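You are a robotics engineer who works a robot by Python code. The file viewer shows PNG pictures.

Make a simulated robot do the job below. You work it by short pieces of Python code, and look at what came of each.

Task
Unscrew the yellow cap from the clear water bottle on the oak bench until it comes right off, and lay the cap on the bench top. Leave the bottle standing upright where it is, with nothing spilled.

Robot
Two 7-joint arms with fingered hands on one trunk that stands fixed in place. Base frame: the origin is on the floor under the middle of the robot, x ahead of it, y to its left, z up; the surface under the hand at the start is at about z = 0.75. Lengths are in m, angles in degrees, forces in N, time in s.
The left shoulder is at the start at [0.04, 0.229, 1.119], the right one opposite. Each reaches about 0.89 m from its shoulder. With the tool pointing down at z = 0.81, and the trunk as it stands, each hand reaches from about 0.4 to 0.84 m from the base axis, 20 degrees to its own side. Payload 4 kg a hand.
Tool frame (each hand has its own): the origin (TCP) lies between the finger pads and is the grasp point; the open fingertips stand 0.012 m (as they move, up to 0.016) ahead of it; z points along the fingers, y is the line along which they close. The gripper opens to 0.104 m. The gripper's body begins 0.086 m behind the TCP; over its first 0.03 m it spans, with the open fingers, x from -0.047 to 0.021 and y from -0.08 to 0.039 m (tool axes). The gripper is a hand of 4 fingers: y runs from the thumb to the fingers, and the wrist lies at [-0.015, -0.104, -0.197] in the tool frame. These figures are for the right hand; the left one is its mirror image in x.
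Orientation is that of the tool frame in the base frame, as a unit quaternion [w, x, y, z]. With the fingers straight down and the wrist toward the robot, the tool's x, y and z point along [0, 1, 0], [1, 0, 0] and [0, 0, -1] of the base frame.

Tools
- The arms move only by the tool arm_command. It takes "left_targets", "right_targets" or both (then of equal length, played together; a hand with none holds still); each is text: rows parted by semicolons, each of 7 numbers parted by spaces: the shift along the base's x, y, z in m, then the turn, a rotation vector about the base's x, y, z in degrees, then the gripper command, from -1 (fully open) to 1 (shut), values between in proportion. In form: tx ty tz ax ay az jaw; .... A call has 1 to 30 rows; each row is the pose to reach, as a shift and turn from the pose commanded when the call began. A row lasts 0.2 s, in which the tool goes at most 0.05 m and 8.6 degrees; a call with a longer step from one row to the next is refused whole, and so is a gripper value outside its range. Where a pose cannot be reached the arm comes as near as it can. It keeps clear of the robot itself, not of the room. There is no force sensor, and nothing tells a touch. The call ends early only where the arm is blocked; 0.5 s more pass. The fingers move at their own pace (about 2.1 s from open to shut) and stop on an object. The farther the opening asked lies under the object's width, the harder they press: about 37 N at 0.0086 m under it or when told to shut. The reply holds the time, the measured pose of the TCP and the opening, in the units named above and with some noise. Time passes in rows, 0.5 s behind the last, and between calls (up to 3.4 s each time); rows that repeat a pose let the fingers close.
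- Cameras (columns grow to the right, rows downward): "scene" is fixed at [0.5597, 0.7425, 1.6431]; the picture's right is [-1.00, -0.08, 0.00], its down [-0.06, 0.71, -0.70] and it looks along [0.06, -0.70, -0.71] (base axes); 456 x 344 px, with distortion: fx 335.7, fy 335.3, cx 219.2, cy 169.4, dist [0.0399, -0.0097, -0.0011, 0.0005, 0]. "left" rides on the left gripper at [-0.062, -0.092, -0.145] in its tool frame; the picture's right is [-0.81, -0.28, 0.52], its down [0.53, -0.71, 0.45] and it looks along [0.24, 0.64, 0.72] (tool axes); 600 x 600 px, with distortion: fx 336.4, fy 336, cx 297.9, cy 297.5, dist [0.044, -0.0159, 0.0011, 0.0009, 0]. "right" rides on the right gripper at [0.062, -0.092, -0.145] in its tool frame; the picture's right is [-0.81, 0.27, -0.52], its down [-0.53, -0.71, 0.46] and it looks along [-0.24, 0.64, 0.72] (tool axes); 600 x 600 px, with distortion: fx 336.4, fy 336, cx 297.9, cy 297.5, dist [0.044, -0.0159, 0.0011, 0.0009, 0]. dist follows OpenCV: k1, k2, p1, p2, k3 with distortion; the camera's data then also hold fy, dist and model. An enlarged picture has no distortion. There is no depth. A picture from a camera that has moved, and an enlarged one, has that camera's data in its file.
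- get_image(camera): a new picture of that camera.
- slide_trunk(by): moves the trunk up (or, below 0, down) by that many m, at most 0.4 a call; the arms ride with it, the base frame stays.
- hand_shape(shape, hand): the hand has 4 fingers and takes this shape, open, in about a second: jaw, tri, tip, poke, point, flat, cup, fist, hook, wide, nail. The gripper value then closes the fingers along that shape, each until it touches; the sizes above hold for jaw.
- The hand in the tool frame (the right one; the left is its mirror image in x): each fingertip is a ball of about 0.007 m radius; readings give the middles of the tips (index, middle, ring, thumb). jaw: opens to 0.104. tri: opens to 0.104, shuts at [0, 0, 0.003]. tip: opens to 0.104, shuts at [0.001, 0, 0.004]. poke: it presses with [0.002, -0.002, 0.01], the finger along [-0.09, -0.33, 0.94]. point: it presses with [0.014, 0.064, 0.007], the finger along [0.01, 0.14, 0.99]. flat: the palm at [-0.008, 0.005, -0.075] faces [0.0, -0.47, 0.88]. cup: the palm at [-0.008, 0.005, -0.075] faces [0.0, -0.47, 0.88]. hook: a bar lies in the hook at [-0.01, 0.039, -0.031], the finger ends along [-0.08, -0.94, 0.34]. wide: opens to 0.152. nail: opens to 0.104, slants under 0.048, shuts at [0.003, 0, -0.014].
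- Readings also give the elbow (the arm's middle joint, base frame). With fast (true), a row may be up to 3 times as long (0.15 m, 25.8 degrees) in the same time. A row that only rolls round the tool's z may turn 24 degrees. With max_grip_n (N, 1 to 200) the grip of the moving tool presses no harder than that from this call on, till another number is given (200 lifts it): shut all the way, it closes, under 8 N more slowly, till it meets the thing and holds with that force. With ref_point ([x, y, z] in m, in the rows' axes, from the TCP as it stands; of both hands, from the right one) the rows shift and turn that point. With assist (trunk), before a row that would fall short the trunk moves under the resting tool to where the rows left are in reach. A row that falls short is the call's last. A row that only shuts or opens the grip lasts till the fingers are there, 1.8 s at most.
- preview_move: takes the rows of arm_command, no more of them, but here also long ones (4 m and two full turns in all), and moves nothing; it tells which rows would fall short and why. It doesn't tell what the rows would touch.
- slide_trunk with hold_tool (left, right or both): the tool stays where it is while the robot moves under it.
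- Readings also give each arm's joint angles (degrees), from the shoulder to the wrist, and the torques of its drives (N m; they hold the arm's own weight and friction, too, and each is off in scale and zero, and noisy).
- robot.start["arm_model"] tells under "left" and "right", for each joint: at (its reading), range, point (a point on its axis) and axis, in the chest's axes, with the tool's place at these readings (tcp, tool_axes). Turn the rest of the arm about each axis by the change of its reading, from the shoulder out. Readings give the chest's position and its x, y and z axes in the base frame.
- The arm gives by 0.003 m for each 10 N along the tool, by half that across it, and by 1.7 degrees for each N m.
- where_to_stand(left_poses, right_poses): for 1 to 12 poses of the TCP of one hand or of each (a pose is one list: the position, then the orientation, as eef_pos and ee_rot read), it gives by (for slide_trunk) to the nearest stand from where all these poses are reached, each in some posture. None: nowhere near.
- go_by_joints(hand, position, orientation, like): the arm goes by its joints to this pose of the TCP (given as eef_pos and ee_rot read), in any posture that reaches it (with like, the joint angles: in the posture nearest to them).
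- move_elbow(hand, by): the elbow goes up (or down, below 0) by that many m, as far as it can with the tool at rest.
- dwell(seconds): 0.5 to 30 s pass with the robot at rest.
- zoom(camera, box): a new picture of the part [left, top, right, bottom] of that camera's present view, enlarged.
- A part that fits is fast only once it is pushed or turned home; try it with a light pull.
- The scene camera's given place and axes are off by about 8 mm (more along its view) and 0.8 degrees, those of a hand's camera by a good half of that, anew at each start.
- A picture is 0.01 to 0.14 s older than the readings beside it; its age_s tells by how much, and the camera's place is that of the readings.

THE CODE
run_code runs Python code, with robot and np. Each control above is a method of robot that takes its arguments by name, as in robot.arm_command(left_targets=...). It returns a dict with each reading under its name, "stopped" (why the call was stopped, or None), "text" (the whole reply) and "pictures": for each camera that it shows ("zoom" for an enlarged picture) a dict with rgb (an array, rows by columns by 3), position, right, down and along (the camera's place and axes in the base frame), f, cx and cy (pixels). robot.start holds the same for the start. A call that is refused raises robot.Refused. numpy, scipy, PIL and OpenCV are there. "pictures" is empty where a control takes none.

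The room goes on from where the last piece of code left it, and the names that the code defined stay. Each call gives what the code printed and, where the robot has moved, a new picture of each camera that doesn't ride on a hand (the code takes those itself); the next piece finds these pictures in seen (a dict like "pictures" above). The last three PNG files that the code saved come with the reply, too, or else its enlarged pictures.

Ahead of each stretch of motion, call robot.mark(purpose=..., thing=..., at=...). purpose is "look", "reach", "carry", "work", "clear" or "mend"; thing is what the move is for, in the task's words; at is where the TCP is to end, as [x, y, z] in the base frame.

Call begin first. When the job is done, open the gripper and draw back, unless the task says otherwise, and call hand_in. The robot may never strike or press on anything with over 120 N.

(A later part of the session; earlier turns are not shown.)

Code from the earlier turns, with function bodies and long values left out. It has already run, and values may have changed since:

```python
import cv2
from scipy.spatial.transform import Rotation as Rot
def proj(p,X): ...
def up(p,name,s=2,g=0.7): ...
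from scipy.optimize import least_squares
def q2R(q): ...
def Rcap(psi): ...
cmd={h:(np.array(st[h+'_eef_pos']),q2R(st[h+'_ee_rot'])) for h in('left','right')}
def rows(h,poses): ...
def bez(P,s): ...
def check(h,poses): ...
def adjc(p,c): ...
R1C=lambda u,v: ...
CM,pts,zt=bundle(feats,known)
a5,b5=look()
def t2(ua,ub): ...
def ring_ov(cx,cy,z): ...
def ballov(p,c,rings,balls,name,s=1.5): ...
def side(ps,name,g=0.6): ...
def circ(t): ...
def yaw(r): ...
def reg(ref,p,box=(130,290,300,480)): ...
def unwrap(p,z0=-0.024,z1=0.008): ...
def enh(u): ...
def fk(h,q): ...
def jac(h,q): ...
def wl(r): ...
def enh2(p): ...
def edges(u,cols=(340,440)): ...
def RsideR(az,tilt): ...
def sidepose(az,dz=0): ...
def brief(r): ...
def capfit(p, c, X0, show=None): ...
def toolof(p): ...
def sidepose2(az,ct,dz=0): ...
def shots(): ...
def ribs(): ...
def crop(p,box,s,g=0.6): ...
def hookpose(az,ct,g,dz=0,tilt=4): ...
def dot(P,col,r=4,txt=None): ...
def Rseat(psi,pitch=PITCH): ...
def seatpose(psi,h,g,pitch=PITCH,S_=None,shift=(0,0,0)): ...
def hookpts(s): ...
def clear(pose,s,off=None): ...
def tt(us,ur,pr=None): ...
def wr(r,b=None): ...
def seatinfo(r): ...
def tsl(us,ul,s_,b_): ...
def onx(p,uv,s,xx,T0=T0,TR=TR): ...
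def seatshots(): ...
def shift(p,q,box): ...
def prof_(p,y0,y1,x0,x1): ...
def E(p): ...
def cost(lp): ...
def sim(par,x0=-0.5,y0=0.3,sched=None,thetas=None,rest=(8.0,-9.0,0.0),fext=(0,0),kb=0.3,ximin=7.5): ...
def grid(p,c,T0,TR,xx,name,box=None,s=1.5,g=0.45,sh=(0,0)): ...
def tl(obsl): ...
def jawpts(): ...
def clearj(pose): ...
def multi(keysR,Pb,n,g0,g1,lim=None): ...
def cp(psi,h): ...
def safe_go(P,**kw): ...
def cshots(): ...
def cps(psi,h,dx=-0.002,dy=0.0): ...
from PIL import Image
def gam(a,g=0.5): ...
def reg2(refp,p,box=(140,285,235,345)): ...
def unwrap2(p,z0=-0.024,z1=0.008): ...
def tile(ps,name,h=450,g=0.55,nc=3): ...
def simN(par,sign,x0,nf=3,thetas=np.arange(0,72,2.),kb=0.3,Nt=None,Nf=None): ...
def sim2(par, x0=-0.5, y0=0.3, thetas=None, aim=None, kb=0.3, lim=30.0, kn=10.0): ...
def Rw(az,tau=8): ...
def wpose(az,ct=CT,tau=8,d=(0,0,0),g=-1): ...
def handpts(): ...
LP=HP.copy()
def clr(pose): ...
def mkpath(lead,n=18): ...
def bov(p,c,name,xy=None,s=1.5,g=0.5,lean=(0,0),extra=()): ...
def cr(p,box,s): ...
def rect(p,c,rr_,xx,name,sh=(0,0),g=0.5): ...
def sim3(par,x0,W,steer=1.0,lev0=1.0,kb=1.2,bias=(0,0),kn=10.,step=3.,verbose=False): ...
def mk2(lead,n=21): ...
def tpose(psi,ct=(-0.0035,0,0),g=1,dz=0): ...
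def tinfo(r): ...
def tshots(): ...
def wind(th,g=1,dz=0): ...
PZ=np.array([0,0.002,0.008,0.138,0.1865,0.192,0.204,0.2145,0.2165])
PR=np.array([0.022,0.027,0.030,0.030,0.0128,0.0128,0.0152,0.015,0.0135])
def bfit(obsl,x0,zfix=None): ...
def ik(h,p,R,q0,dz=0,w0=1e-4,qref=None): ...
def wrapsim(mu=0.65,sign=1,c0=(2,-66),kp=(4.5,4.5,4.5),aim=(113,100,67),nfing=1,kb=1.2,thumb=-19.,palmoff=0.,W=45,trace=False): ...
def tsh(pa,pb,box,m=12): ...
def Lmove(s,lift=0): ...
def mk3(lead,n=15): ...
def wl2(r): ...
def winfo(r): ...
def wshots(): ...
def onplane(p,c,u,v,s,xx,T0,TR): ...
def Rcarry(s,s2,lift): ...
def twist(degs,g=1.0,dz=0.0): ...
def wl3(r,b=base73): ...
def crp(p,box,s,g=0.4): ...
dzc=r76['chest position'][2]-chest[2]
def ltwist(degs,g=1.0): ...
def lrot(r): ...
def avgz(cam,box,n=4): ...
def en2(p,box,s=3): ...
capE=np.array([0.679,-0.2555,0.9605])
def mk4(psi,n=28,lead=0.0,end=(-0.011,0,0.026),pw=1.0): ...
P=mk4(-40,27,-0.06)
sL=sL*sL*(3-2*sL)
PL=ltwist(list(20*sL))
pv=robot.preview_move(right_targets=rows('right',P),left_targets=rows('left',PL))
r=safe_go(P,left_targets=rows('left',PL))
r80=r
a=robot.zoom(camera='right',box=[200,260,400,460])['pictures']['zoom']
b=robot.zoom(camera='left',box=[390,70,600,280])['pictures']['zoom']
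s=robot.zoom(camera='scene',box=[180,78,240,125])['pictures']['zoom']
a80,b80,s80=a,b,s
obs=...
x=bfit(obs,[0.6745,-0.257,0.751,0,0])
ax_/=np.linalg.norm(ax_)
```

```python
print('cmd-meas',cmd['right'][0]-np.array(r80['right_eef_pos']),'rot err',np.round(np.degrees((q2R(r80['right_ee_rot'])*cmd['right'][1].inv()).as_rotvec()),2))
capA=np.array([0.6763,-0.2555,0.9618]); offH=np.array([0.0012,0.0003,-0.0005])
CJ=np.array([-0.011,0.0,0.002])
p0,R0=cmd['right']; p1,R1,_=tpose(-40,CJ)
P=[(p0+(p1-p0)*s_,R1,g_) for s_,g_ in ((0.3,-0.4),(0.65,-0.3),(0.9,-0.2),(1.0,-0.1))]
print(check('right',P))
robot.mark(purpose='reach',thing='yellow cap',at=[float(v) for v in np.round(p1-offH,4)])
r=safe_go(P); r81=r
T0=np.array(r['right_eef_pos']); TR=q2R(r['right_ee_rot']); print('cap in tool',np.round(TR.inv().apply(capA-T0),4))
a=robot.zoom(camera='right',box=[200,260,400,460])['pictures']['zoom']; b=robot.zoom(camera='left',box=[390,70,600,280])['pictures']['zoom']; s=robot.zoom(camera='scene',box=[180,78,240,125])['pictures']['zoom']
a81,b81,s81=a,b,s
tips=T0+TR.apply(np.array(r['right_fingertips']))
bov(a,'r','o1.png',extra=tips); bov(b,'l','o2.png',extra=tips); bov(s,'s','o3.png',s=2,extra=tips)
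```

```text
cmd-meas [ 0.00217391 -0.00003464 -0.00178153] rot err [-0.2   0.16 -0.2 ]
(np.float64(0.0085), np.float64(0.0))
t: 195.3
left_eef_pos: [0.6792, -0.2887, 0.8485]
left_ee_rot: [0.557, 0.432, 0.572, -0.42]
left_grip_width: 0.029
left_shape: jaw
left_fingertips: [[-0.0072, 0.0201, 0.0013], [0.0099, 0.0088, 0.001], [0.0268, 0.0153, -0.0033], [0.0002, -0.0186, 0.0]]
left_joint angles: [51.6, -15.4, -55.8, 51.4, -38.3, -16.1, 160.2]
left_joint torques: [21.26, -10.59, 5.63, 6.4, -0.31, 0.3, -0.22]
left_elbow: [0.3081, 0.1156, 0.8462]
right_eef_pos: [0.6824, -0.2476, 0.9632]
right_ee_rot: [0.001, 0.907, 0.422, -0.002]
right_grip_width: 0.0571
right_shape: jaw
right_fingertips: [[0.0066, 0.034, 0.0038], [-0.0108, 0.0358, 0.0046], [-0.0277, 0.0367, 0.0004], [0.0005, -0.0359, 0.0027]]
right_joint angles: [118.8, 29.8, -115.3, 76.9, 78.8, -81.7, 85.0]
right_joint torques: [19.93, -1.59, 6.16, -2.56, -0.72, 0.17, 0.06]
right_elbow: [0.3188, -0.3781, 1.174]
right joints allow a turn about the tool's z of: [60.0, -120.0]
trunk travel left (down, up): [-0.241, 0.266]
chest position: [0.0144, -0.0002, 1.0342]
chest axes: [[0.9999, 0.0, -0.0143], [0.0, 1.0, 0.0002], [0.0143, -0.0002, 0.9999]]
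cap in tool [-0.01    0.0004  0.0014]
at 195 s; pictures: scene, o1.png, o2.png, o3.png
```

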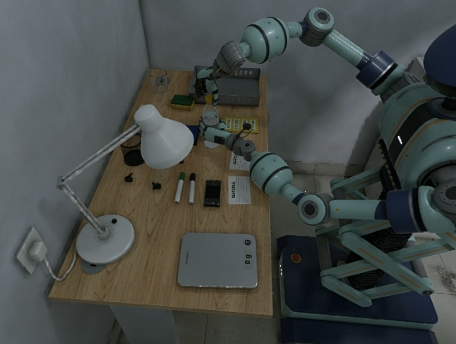

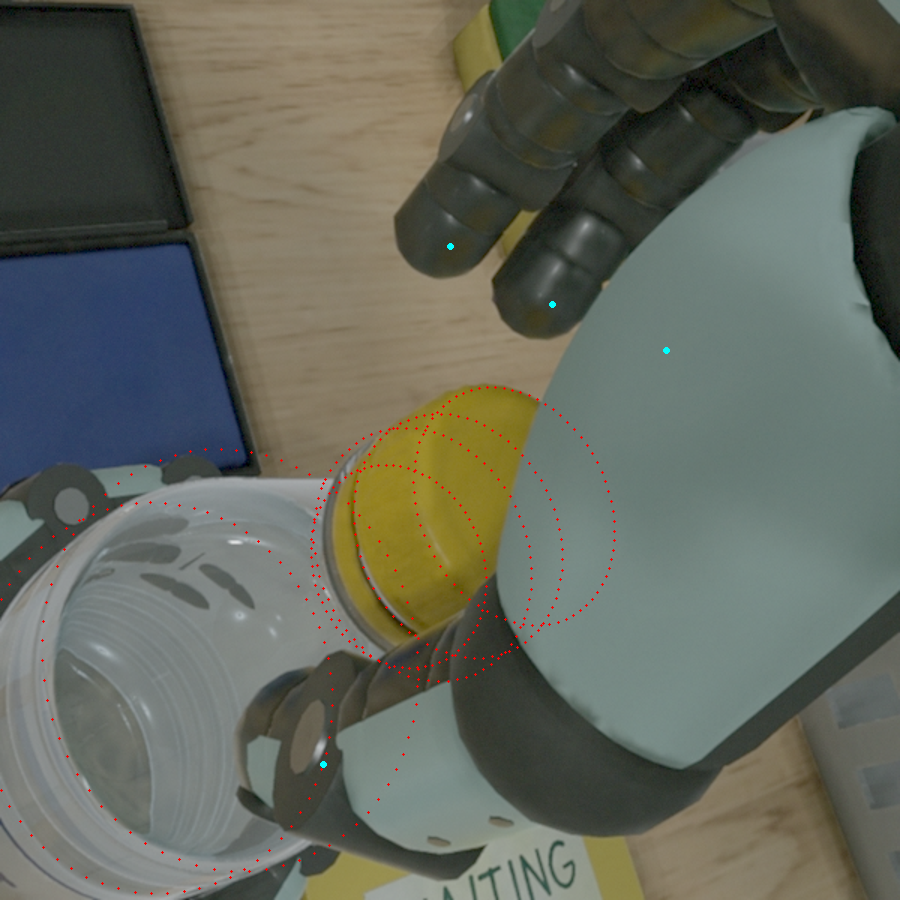

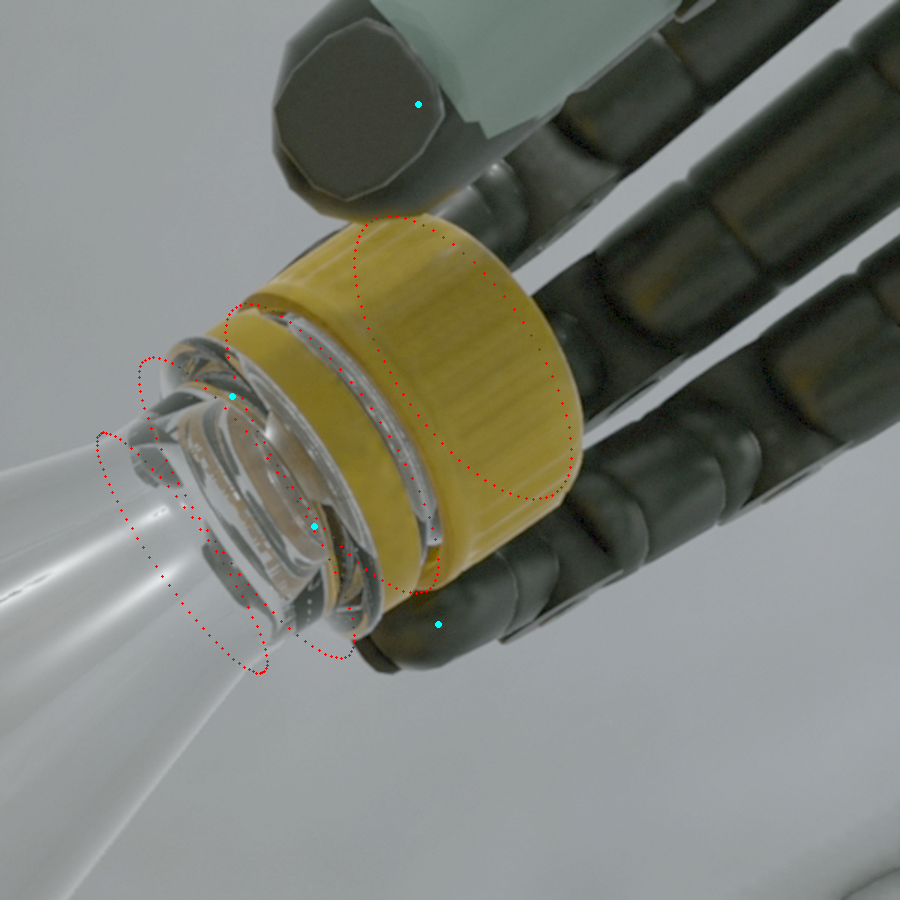

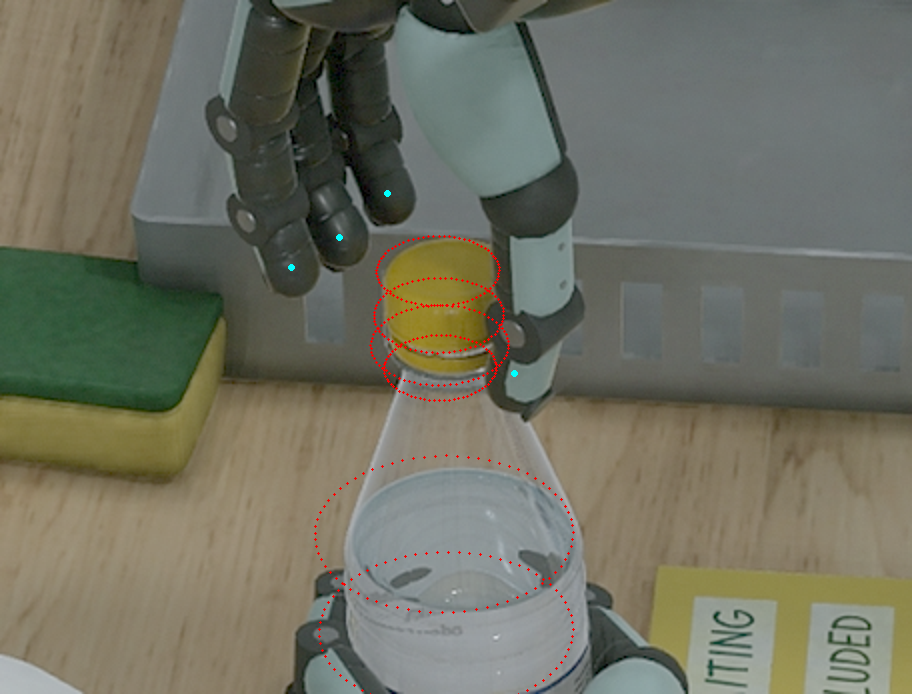

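```python
p0,R0=cmd['right']; p1=p0+R0.apply([0.0012,0,0])
r=safe_go([(p1,R0,1.0)]*10,max_grip_n=200); r82=r
def jinfo(r):
    t=np.array(r['right_fingertips'])[:,:2]*1e3
    so=least_squares(lambda x:np.linalg.norm(t-x[:2],axis=1)-x[2],[-11,0,20]); c=so.x
    print('tips',(np.array(r['right_fingertips'])*1e3).round(1).tolist(),'circle',np.round(c,1),np.round(so.fun,1),'ang',np.round(np.degrees(np.arctan2(*(t-c[:2]).T[::-1]))))
    print('R cmd-meas-off',np.round((cmd['right'][0]-np.array(r['right_eef_pos'])-offH)*1e3,1),'R rot err',np.round(np.degrees((q2R(r['right_ee_rot'])*cmd['right'][1].inv()).as_rotvec()),2),'wrist tq',r['right_joint torques'][4:])
    print('L pos',r['left_eef_pos'],'L rot',lrot(r),'L wrench',wl3(r,np.array(r81['left_joint torques'])))
jinfo(r)
def jshots(r):
    a=robot.zoom(camera='right',box=[200,260,400,460])['pictures']['zoom']; b=robot.zoom(camera='left',box=[390,70,600,280])['pictures']['zoom']; s=robot.zoom(camera='scene',box=[180,78,240,125])['pictures']['zoom']
    up(a,'o1.png',1.5,0.5); up(b,'o2.png',1.5,0.5); up(s,'o3.png',2,0.55); return a,b,s
a82,b82,s82=jshots(r)
```

```text
t: 197.8
left_eef_pos: [0.6789, -0.2892, 0.8487]
left_ee_rot: [0.557, 0.434, 0.571, -0.419]
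left_grip_width: 0.0291
left_shape: jaw
left_fingertips: [[-0.0072, 0.0201, 0.0013], [0.0104, 0.0093, 0.0009], [0.0268, 0.0153, -0.0033], [0.0002, -0.0186, 0.0]]
left_joint angles: [51.7, -15.4, -56.0, 51.3, -38.1, -16.0, 160.1]
left_joint torques: [20.91, -9.13, 5.43, 5.75, -0.08, 0.04, -0.2]
left_elbow: [0.3081, 0.1156, 0.8462]
right_eef_pos: [0.6837, -0.2459, 0.9638]
right_ee_rot: [0.001, 0.906, 0.422, -0.003]
right_grip_width: 0.012
right_shape: jaw
right_fingertips: [[0.0084, -0.0018, 0.0009], [-0.0113, 0.0198, 0.0038], [-0.0275, 0.0161, 0.0008], [0.0028, -0.0097, 0.0006]]
right_joint angles: [118.7, 29.6, -115.2, 76.7, 78.8, -81.6, 84.8]
right_joint torques: [20.7, -0.93, 6.66, -3.66, -0.88, 0.02, 0.03]
right_elbow: [0.3234, -0.3748, 1.1746]
right joints allow a turn about the tool's z of: [60.0, -120.0]
trunk travel left (down, up): [-0.241, 0.266]
chest position: [0.0144, -0.0001, 1.0342]
chest axes: [[0.9999, 0.0, -0.0143], [0.0, 1.0, 0.0002], [0.0143, -0.0002, 0.9999]]
tips [[8.4, -1.8, 0.9], [-11.3, 19.8, 3.8], [-27.5, 16.1, 0.8], [2.8, -9.7, 0.6]] circle [-13.4   0.5  20.4] [ 1.6 -1.   0.6 -1.2] ang [ -6.  84. 132. -32.]
R cmd-meas-off [ 0.4 -0.3  0. ] R rot err [-0.25  0.26 -0.05] wrist tq [-0.88, 0.02, 0.03]
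L pos [0.6789, -0.2892, 0.8487] L rot [-0.27 -0.37 -0.2 ] L wrench [-1.71  3.25  0.73  0.69  0.84 -0.24]
at 198 s; pictures: scene, o1.png, o2.png, o3.png
```

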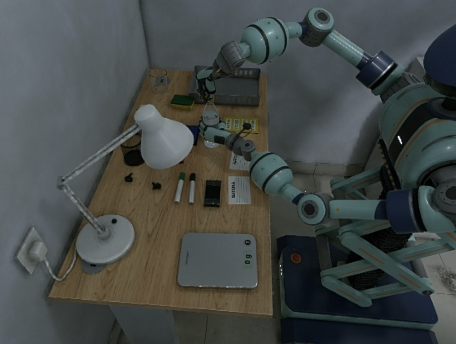

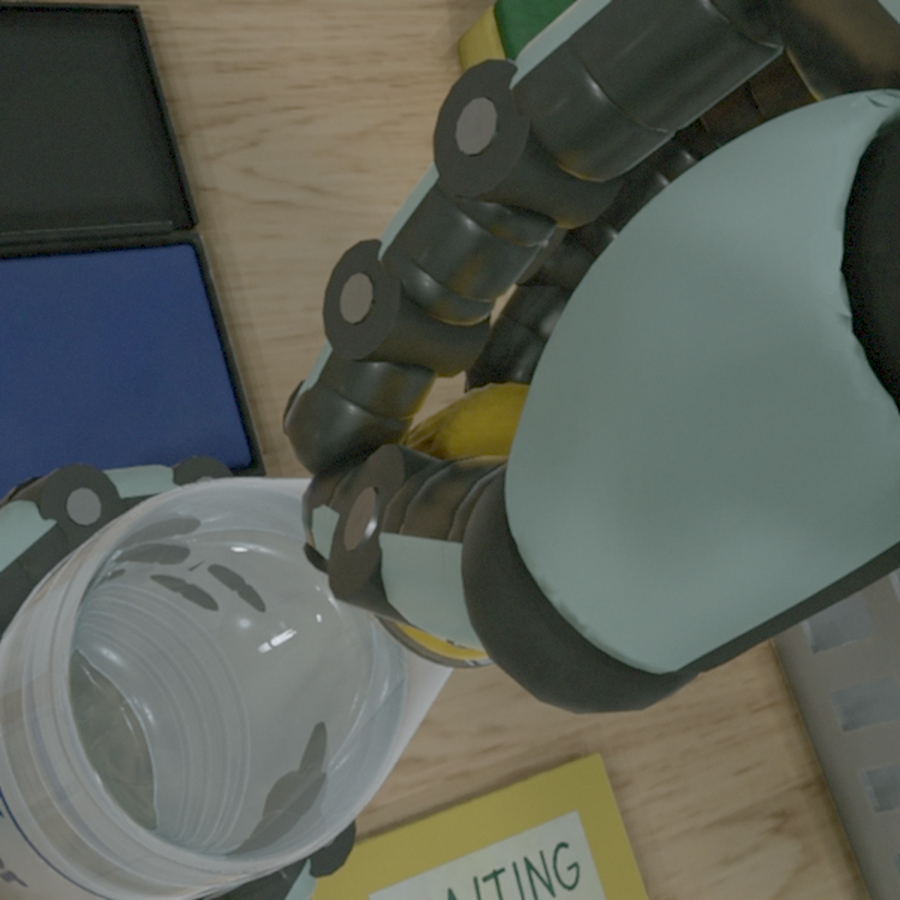

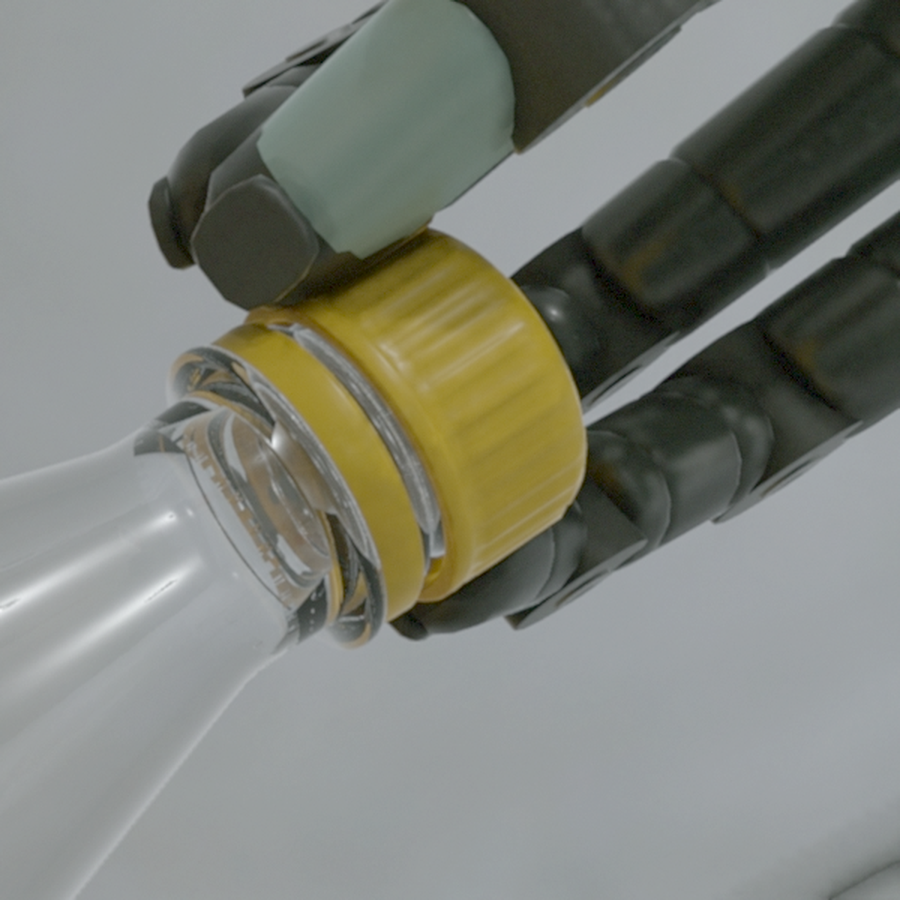

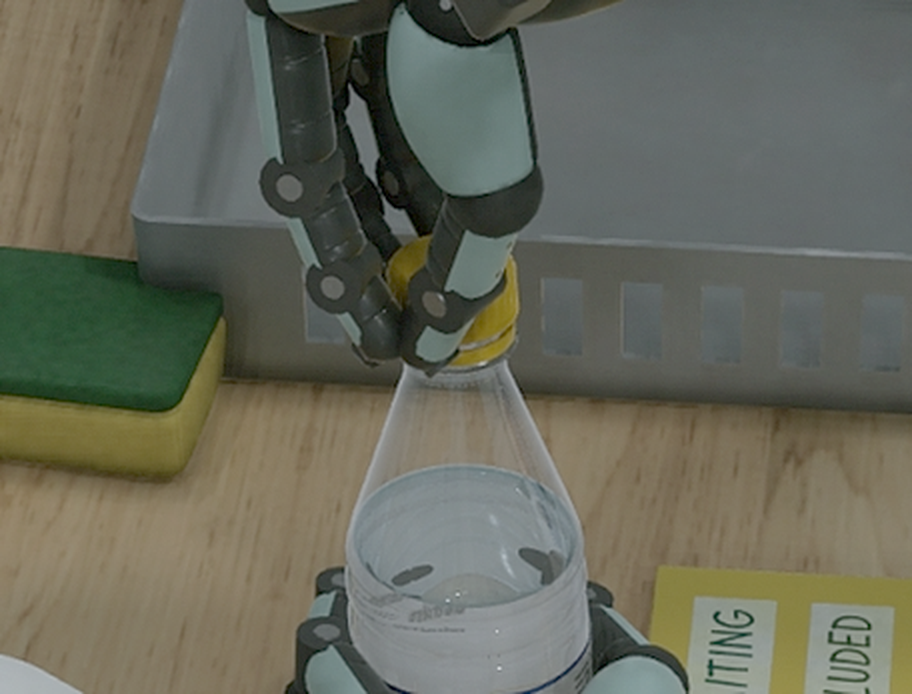

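```python
T0=np.array(r82['right_eef_pos']); TR=q2R(r82['right_ee_rot'])
axp=cmd['right'][0]+cmd['right'][1].apply([-0.0130,0.0004,0.002]); print(axp-offH)
P=twist([3,8,13,18,23,27,30]); print(check('right',P))
robot.mark(purpose='work',thing='yellow cap',at=[float(v) for v in np.round(P[-1][0]-offH,4)])
r=safe_go(P); r83=r; jinfo(r); a83,b83,s83=jshots(r)
```

```text
[ 0.67609219 -0.25636995  0.9618    ]
(np.float64(0.0011), np.float64(5.0))
t: 199.7
left_eef_pos: [0.6787, -0.2881, 0.849]
left_ee_rot: [0.564, 0.435, 0.569, -0.412]
left_grip_width: 0.029
left_shape: jaw
left_fingertips: [[-0.0048, 0.0188, 0.0008], [0.0111, 0.01, 0.0016], [0.0268, 0.0153, -0.0033], [0.0025, -0.0173, -0.0003]]
left_joint angles: [50.5, -15.9, -54.2, 51.7, -41.7, -15.8, 160.5]
left_joint torques: [20.86, -9.41, 6.76, 5.43, 0.11, -0.38, 0.17]
left_elbow: [0.3002, 0.1106, 0.8447]
right_eef_pos: [0.6804, -0.2431, 0.9636]
right_ee_rot: [0.004, 0.767, 0.641, 0.0]
right_grip_width: 0.001
right_shape: jaw
right_fingertips: [[0.0068, 0.0046, 0.0049], [-0.0114, 0.0107, 0.0033], [-0.0271, 0.0061, -0.0024], [0.0085, 0.0008, -0.001]]
right_joint angles: [118.5, 38.7, -112.5, 83.8, 80.5, -66.0, 57.8]
right_joint torques: [18.8, -2.77, 7.63, -1.55, 0.16, -0.15, -0.08]
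right_elbow: [0.2974, -0.4214, 1.1616]
right joints allow a turn about the tool's z of: [90.0, -90.0]
trunk travel left (down, up): [-0.241, 0.266]
chest position: [0.0157, 0.0002, 1.036]
chest axes: [[0.9999, 0.0, -0.0144], [0.0, 1.0, 0.0002], [0.0144, -0.0002, 0.9999]]
tips [[6.8, 4.6, 4.9], [-11.4, 10.7, 3.3], [-27.1, 6.1, -2.4], [8.5, 0.8, -1.0]] circle [-11.6 -15.5  26.5] [ 0.8 -0.3  0.1 -0.6] ang [ 48.  90. 126.  39.]
R cmd-meas-off [-2.4 -0.4  0.2] R rot err [-0.35 -0.29 -0.23] wrist tq [0.16, -0.15, -0.08]
L pos [0.6787, -0.2881, 0.849] L rot [-0.19 -1.36  0.42] L wrench [ 2.43  0.29 -0.39 -0.2   0.4   0.18]
at 200 s; pictures: scene, o1.png, o2.png, o3.png
```

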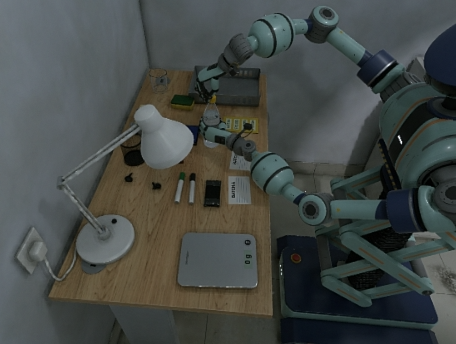

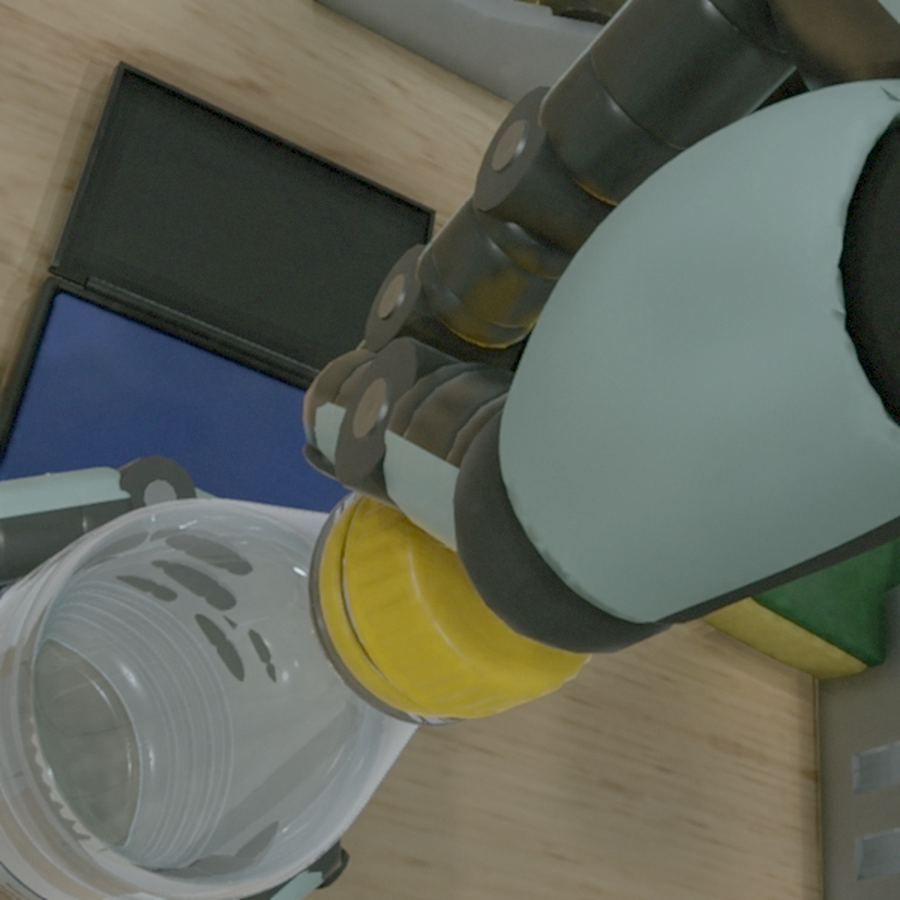

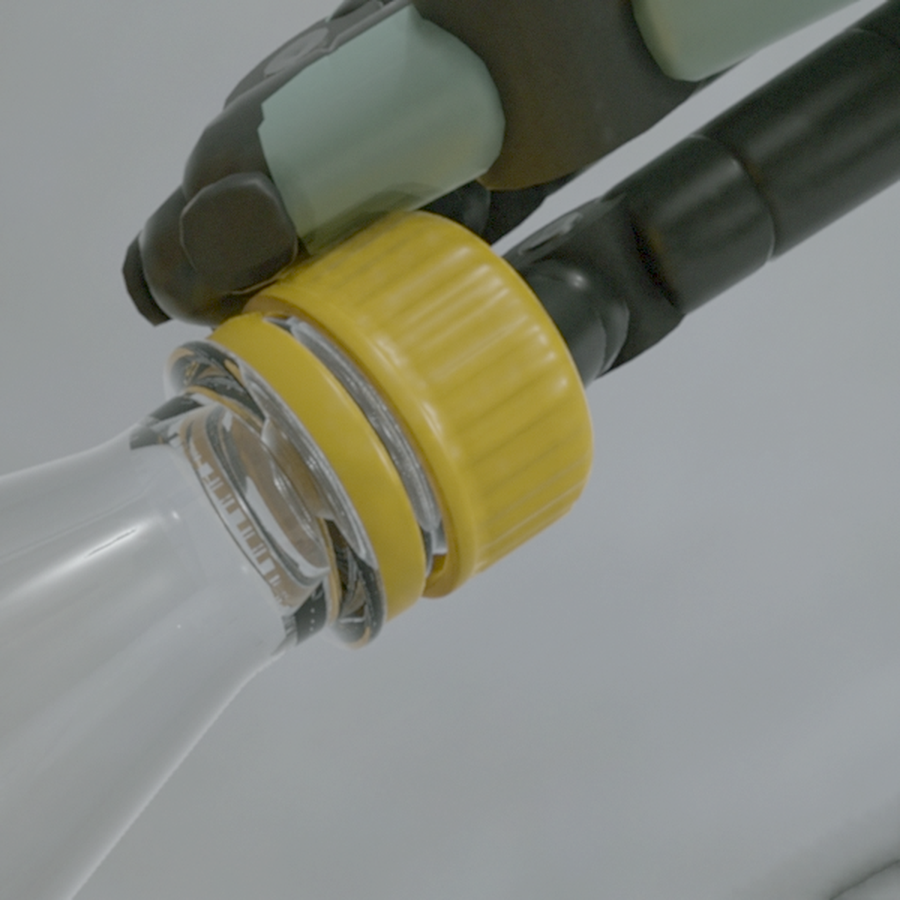

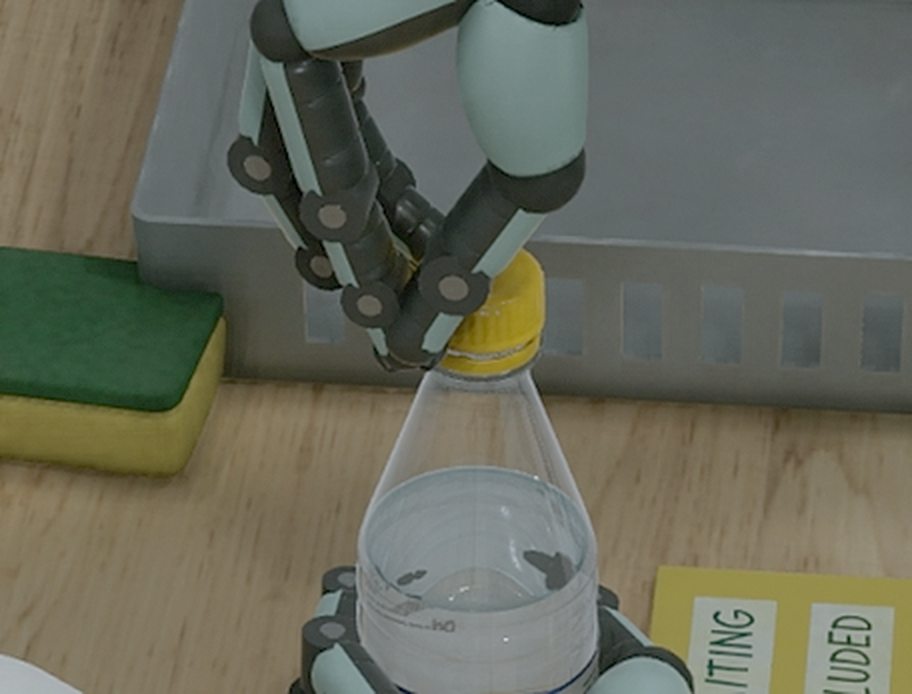

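```python
robot.mark(purpose='clear',thing='yellow cap',at=[float(v) for v in np.round(cmd['right'][0]-offH,4)])
p0,R0=cmd['right']
r=safe_go([(p0,R0,-1.0)]); r84=r
a=robot.zoom(camera='right',box=[200,260,400,460])['pictures']['zoom']; b=robot.zoom(camera='left',box=[390,70,600,280])['pictures']['zoom']; s=robot.zoom(camera='scene',box=[180,78,240,125])['pictures']['zoom']
a84,b84,s84=a,b,s
bov(a,'r','o1.png'); bov(s,'s','o3.png',s=2)
bx=(130,120,420,420)
Image.fromarray(np.hstack([en2(q,bx,1.8) for q in (b81,b82,b84)])).save('o2.png')
```

```text
t: 204.8
left_eef_pos: [0.6791, -0.2883, 0.8471]
left_ee_rot: [0.557, 0.432, 0.573, -0.418]
left_grip_width: 0.0292
left_shape: jaw
left_fingertips: [[-0.0048, 0.0188, 0.0008], [0.0109, 0.0093, 0.0008], [0.0261, 0.0151, -0.0031], [0.0002, -0.0171, -0.0005]]
left_joint angles: [51.4, -15.7, -55.5, 51.1, -39.0, -16.1, 160.2]
left_joint torques: [20.5, -9.92, 5.22, 5.69, -0.31, 0.15, -0.3]
left_elbow: [0.3071, 0.1121, 0.846]
right_eef_pos: [0.6782, -0.2445, 0.964]
right_ee_rot: [0.004, 0.768, 0.64, 0.0]
right_grip_width: 0.0977
right_shape: jaw
right_fingertips: [[0.0055, 0.0574, 0.0031], [-0.0112, 0.0586, 0.0041], [-0.0273, 0.0593, -0.0007], [0.0001, -0.0602, 0.0008]]
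right_joint angles: [118.6, 38.7, -112.5, 83.8, 80.6, -66.3, 58.0]
right_joint torques: [18.73, -3.06, 6.95, -2.97, -0.51, 0.37, 0.09]
right_elbow: [0.2967, -0.4219, 1.1638]
right joints allow a turn about the tool's z of: [90.0, -90.0]
trunk travel left (down, up): [-0.241, 0.266]
chest position: [0.0154, 0.0003, 1.036]
chest axes: [[0.9999, 0.0, -0.014], [0.0, 1.0, 0.0002], [0.014, -0.0002, 0.9999]]
at 206 s; pictures: scene, o1.png, o3.png, o2.png
```

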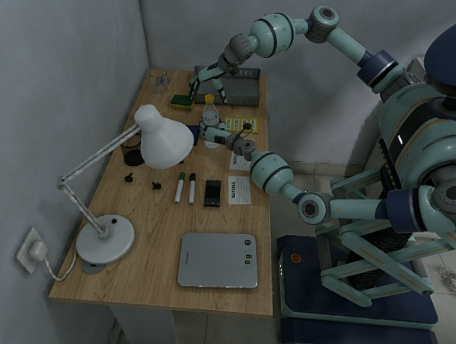

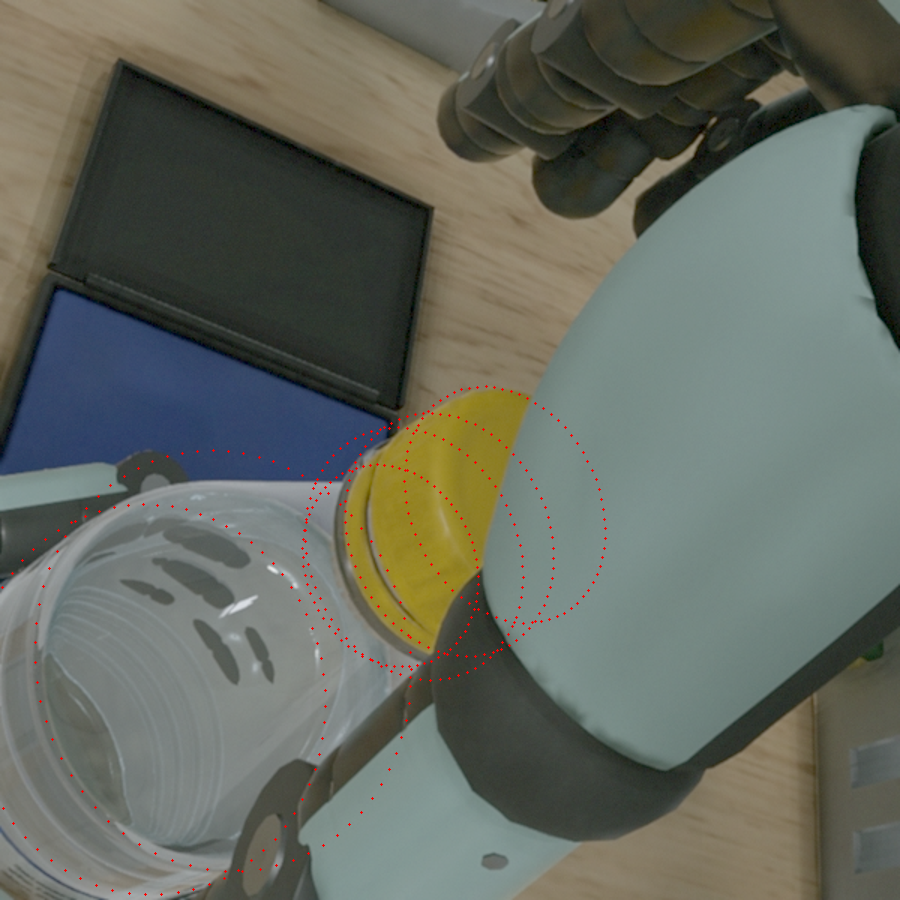

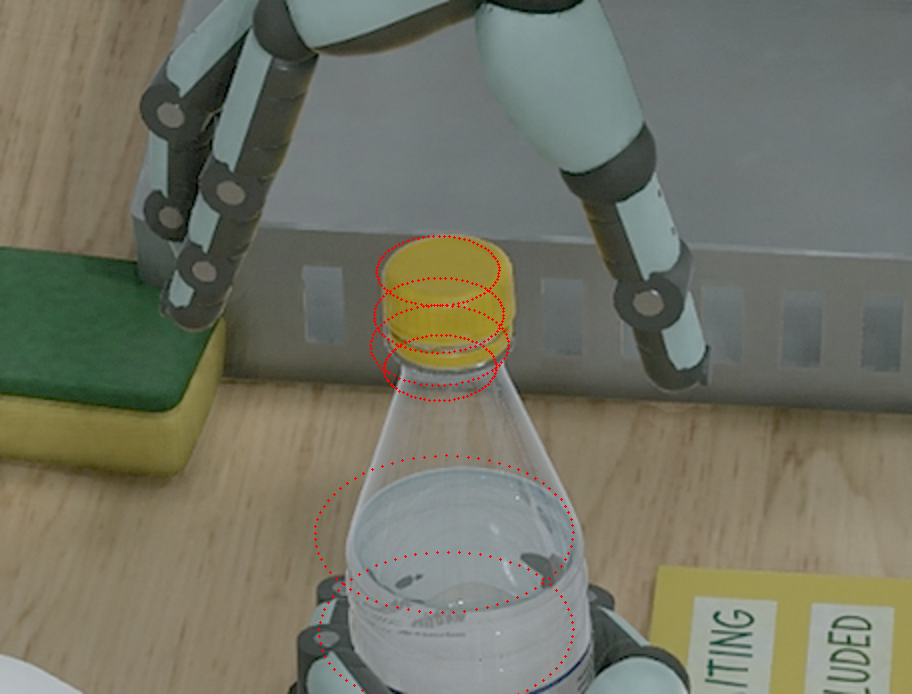

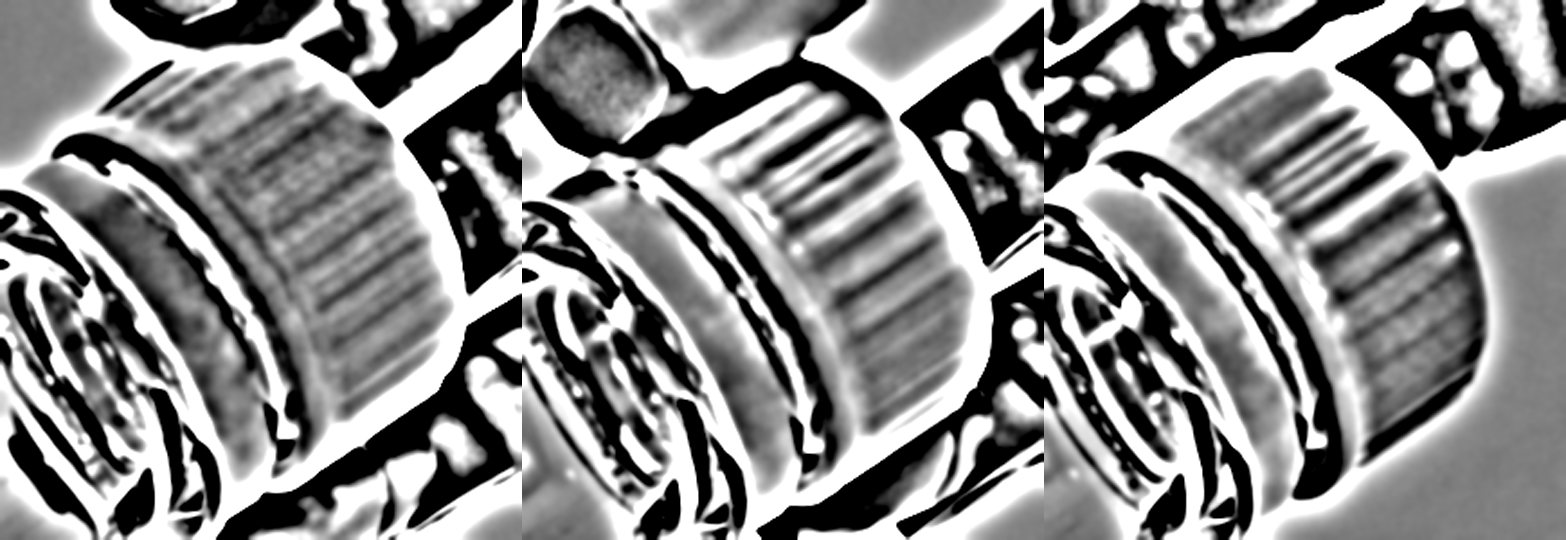

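```python
def unw(p,c,cc,z0=0.940,z1=0.974,r_=0.015,span=75):
    q=adjc(p,CM[c]); a0=np.degrees(np.arctan2(*(np.array(q['position'])[:2]-cc[:2])[::-1]))
    th=np.radians(a0+np.arange(-span,span,0.2)); zz=np.arange(z1,z0,-0.0001); TH,ZZ=np.meshgrid(th,zz)
    Pp=np.c_[cc[0]+r_*np.cos(TH).ravel(),cc[1]+r_*np.sin(TH).ravel(),ZZ.ravel()]
    uv=proj(q,Pp).reshape(TH.shape+(2,)).astype(np.float32); return cv2.remap(np.asarray(p['rgb']).astype(np.uint8),uv[...,0],uv[...,1],cv2.INTER_CUBIC)
b84a=avgz('left',[390,70,600,280],4)
u0=unwrap2(b5); u1=unw(b84a,'l',np.array([0.6752,-0.2568]))
print(edges(u0),edges(u1))
Image.fromarray(np.vstack([gam(u0,0.55),gam(u1,0.55)])).resize((1125,int(1.5*(u0.shape[0]+u1.shape[0])))).save('o1.png'); up(b5,'o2.png',1.5,0.5); up(dict(rgb=b84a['rgb'].astype(np.uint8)),'o3.png',1.5,0.5)
```

```text
[-0.00456238  0.00482178] 0.9999998807907104
[9.055, 21.585, 23.449, 27.435, 29.384, 29.678] [8.214, 20.044, 21.719, 25.443]
at 210 s; pictures: o1.png, o2.png, o3.png
```

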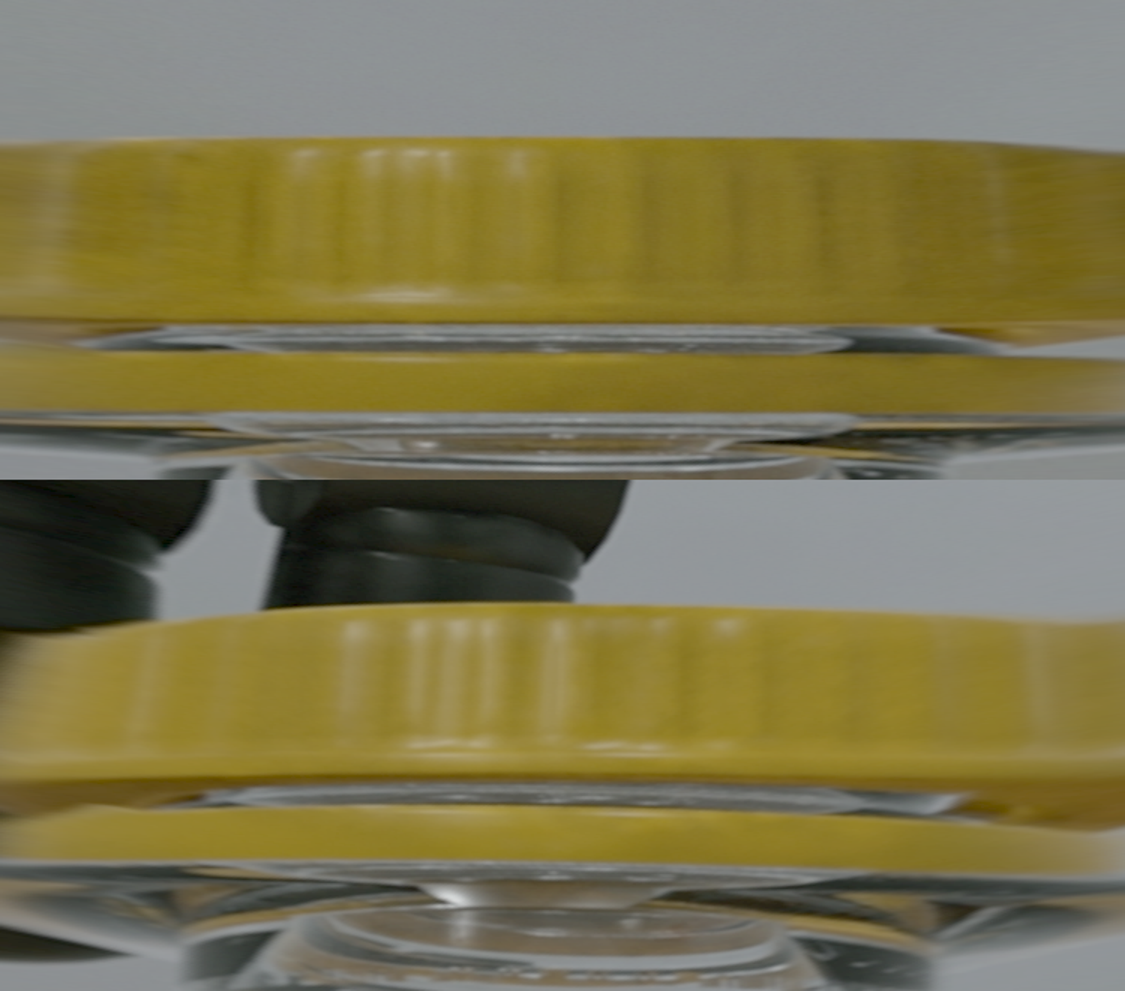

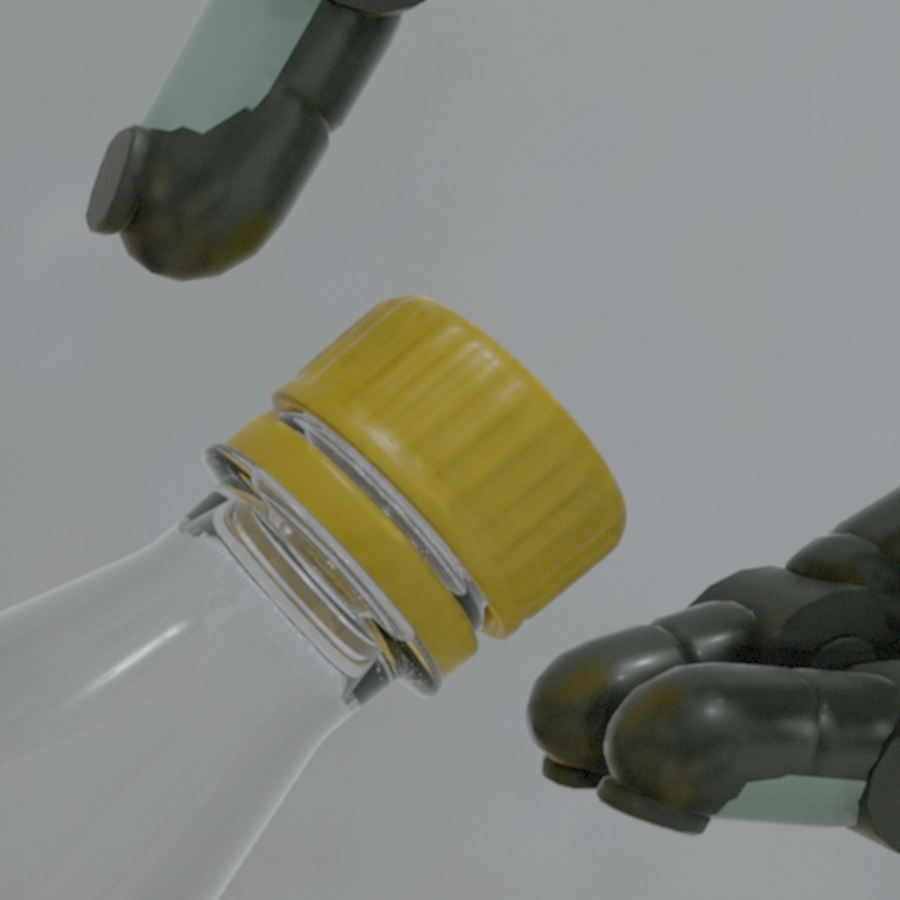

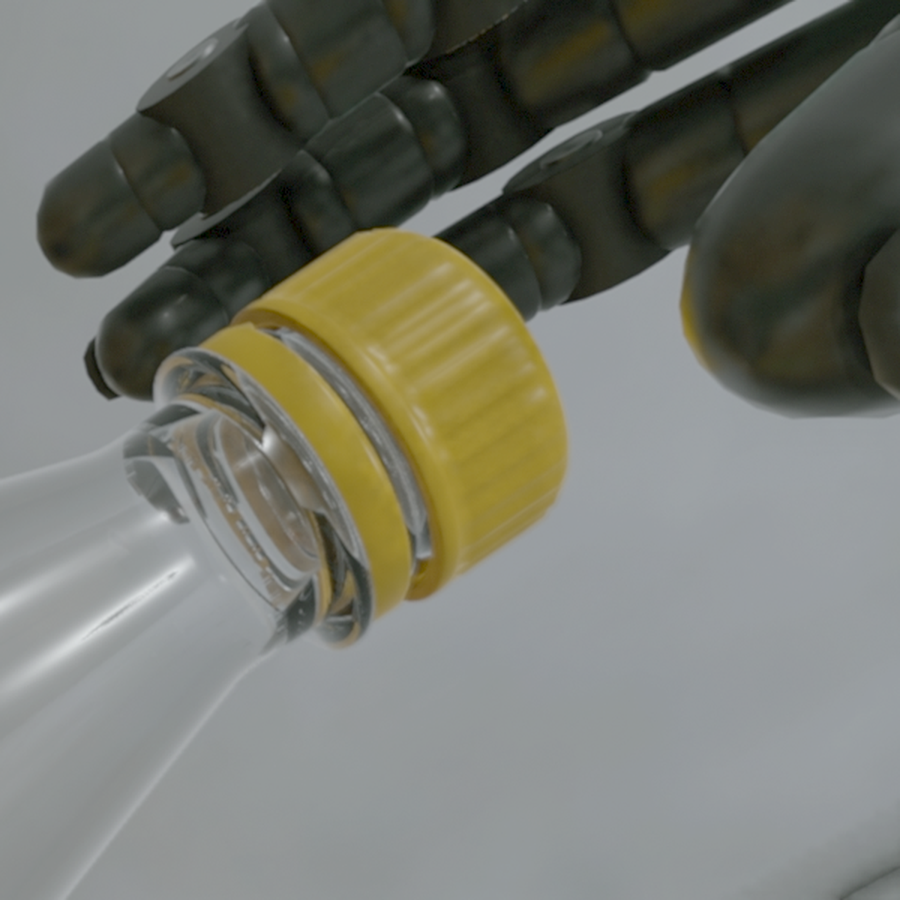

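```python
capA=np.array([0.6752,-0.2568,0.9610]); offH=np.array([0.0009,0.0005,0.0005])
p0,R0=cmd['right']; cA=R0.inv().apply(capA+offH-p0); print(cA)
CT4=np.array([0.008,0.001,-0.0665])
def mk5(az,tau,n,lead=0.0):
    R1=Rw(az,tau); yaz=lambda R:np.degrees(np.arctan2(R.as_matrix()[1,1],R.as_matrix()[0,1]))
    y0,y1=yaz(R0),yaz(R1); Q0=Rot.from_euler('z',-y0,degrees=True)*R0; Q1=Rot.from_euler('z',-y1,degrees=True)*R1
    rv=(Q1*Q0.inv()).as_rotvec(); ss=np.arange(1,n+1)/n; ss=ss-np.sin(2*np.pi*ss)/(2*np.pi)*0.2
    ctrl=np.array([cA,[0.0,0,0.008],[0.012,0.001,-0.025],CT4]); P=[]
    for s in ss:
        u=np.clip(s+lead*np.sin(np.pi*s),0,1)
        R=Rot.from_euler('z',y0+(y1-y0)*s,degrees=True)*Rot.from_rotvec(rv*u)*Q0
        P.append((capA+offH-R.apply(bez(ctrl,s)),R,-1))
    return P
TLp,TLR=np.array(r84['left_eef_pos']),q2R(r84['left_ee_rot']); LW=TLp+TLR.apply(LP[:,:3])
for az,n,lead in ((-25,18,0),(-25,18,0.08),(-15,19,0.05)):
    P=mk5(az,3,n,lead); q=np.array(r84['right_joint angles']); qs=[];es=[]
    for p,R,g in P:
        q,e=ik('right',p,R,q,dzc); qs.append(q); es.append(e)
    cl=[clr(x) for x in P]
    print(az,n,lead,check('right',P),'clr',[c[0] for c in cl],'left',min(c[2] for c in cl),'maxerr',round(max(es),1)); print(np.round(np.array(qs)[[3,8,13,-1]]))
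P=mk5(-25,3,18,0.05)
pv=robot.preview_move(right_targets=rows('right',P)); print(pv['text'])
```

```text
[-0.01343358 -0.00073413  0.0018    ]
-25 18 0 (np.float64(0.0074), np.float64(7.6)) clr [0.0329, 0.0327, 0.0323, 0.0318, 0.0312, 0.0305, 0.0298, 0.0286, 0.0253, 0.0218, 0.0185, 0.0157, 0.0137, 0.0118, 0.0101, 0.0081, 0.0044, -0.0004] left 0.022 maxerr 0.0
[[ 118.   34. -115.   81.   77.  -66.   40.]
 [ 121.   37. -123.   94.   56.  -59.   29.]
 [ 117.   45. -128.  102.   16.  -47.   28.]
 [ 106.   51. -121.   98.  -19.  -35.   36.]]
-25 18 0.08 (np.float64(0.007), np.float64(7.79)) clr [0.0329, 0.0327, 0.0323, 0.0318, 0.0312, 0.0305, 0.0298, 0.0285, 0.0251, 0.0217, 0.0185, 0.0158, 0.0138, 0.0119, 0.0101, 0.0082, 0.0045, -0.0004] left 0.013 maxerr 0.0
[[ 119.   33. -117.   82.   75.  -67.   41.]
 [ 122.   34. -126.   96.   50.  -62.   33.]
 [ 118.   43. -132.  103.   11.  -49.   33.]
 [ 110.   49. -126.   98.  -21.  -36.   40.]]
-15 19 0.05 (np.float64(0.007), np.float64(7.69)) clr [0.0329, 0.0327, 0.0324, 0.0319, 0.0314, 0.0307, 0.0301, 0.0295, 0.0268, 0.0235, 0.0203, 0.0174, 0.0151, 0.0134, 0.0114, 0.0099, 0.008, 0.0042, -0.0004] left 0.029 maxerr 0.0
[[ 118.   34. -116.   82.   77.  -66.   40.]
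 [ 121.   37. -123.   95.   55.  -58.   28.]
 [ 116.   47. -126.  102.   16.  -41.   25.]
 [  96.   55. -107.   94.  -29.  -19.   36.]]
every row is in reach
right fingertips at the last pose, as now bent (base frame): [[0.761, -0.236, 0.962], [0.764, -0.235, 0.979], [0.76, -0.234, 0.995], [0.711, -0.341, 0.965]]
at 212 s; pictures: scene
```

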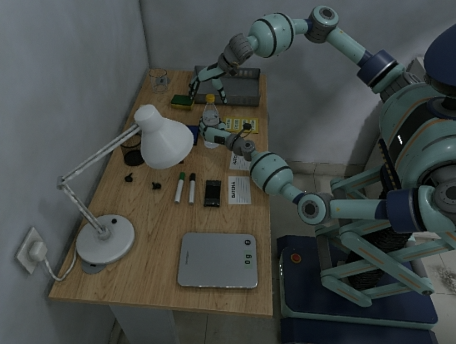

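```python
P=mk5(-15,3,19,-0.04); cl=[clr(x) for x in P]; print(check('right',P),min(c[2] for c in cl),[c[0] for c in cl][-4:])
robot.mark(purpose='reach',thing='yellow cap',at=[float(v) for v in np.round(P[-1][0]-offH,4)])
r=safe_go(P); r85=r
T0=np.array(r['right_eef_pos']); TR=q2R(r['right_ee_rot']); print('cap in tool',np.round(TR.inv().apply(capA-T0),4),'up in tool',np.round(TR.inv().apply([0,0,1]),3))
a=robot.zoom(camera='right',box=[280,210,440,370])['pictures']['zoom']; b=robot.zoom(camera='left',box=[370,80,540,250])['pictures']['zoom']; s=robot.zoom(camera='scene',box=[180,78,240,125])['pictures']['zoom']
a85,b85,s85=a,b,s
bov(a,'r','o1.png'); bov(b,'l','o2.png'); bov(s,'s','o3.png',s=2)
```

```text
(np.float64(0.0075), np.float64(7.67)) 0.04 [0.0099, 0.0079, 0.0041, -0.0004]
t: 217.1
left_eef_pos: [0.6795, -0.2884, 0.8467]
left_ee_rot: [0.557, 0.432, 0.573, -0.418]
left_grip_width: 0.0292
left_shape: jaw
left_fingertips: [[-0.0051, 0.0189, 0.0002], [0.011, 0.0096, 0.0008], [0.0261, 0.0151, -0.0031], [-0.0003, -0.017, -0.0007]]
left_joint angles: [52.4, -15.1, -57.6, 51.1, -39.3, -16.8, 162.9]
left_joint torques: [21.52, -10.03, 5.47, 6.51, -0.3, 0.19, -0.27]
left_elbow: [0.3074, 0.1119, 0.8463]
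right_eef_pos: [0.7379, -0.276, 0.9652]
right_ee_rot: [0.687, 0.105, 0.715, -0.08]
right_grip_width: 0.0977
right_shape: jaw
right_fingertips: [[0.0055, 0.0574, 0.0031], [-0.0112, 0.0586, 0.0041], [-0.0273, 0.0593, -0.0007], [0.0001, -0.0602, 0.0008]]
right_joint angles: [94.2, 57.5, -102.6, 97.9, -25.0, -20.2, 30.1]
right_joint torques: [16.63, -0.29, 8.91, -0.92, -0.36, -0.53, 0.08]
right_elbow: [0.2507, -0.5016, 1.0483]
right joints allow a turn about the tool's z of: [90.0, -40.0]
trunk travel left (down, up): [-0.241, 0.266]
chest position: [0.0141, 0.0002, 1.0343]
chest axes: [[0.9999, 0.0, -0.0142], [0.0, 1.0, 0.0003], [0.0142, -0.0002, 0.9999]]
cap in tool [ 0.0071  0.0021 -0.0653] up in tool [-0.999  0.03  -0.044]
at 219 s; pictures: scene, o1.png, o2.png, o3.png
```

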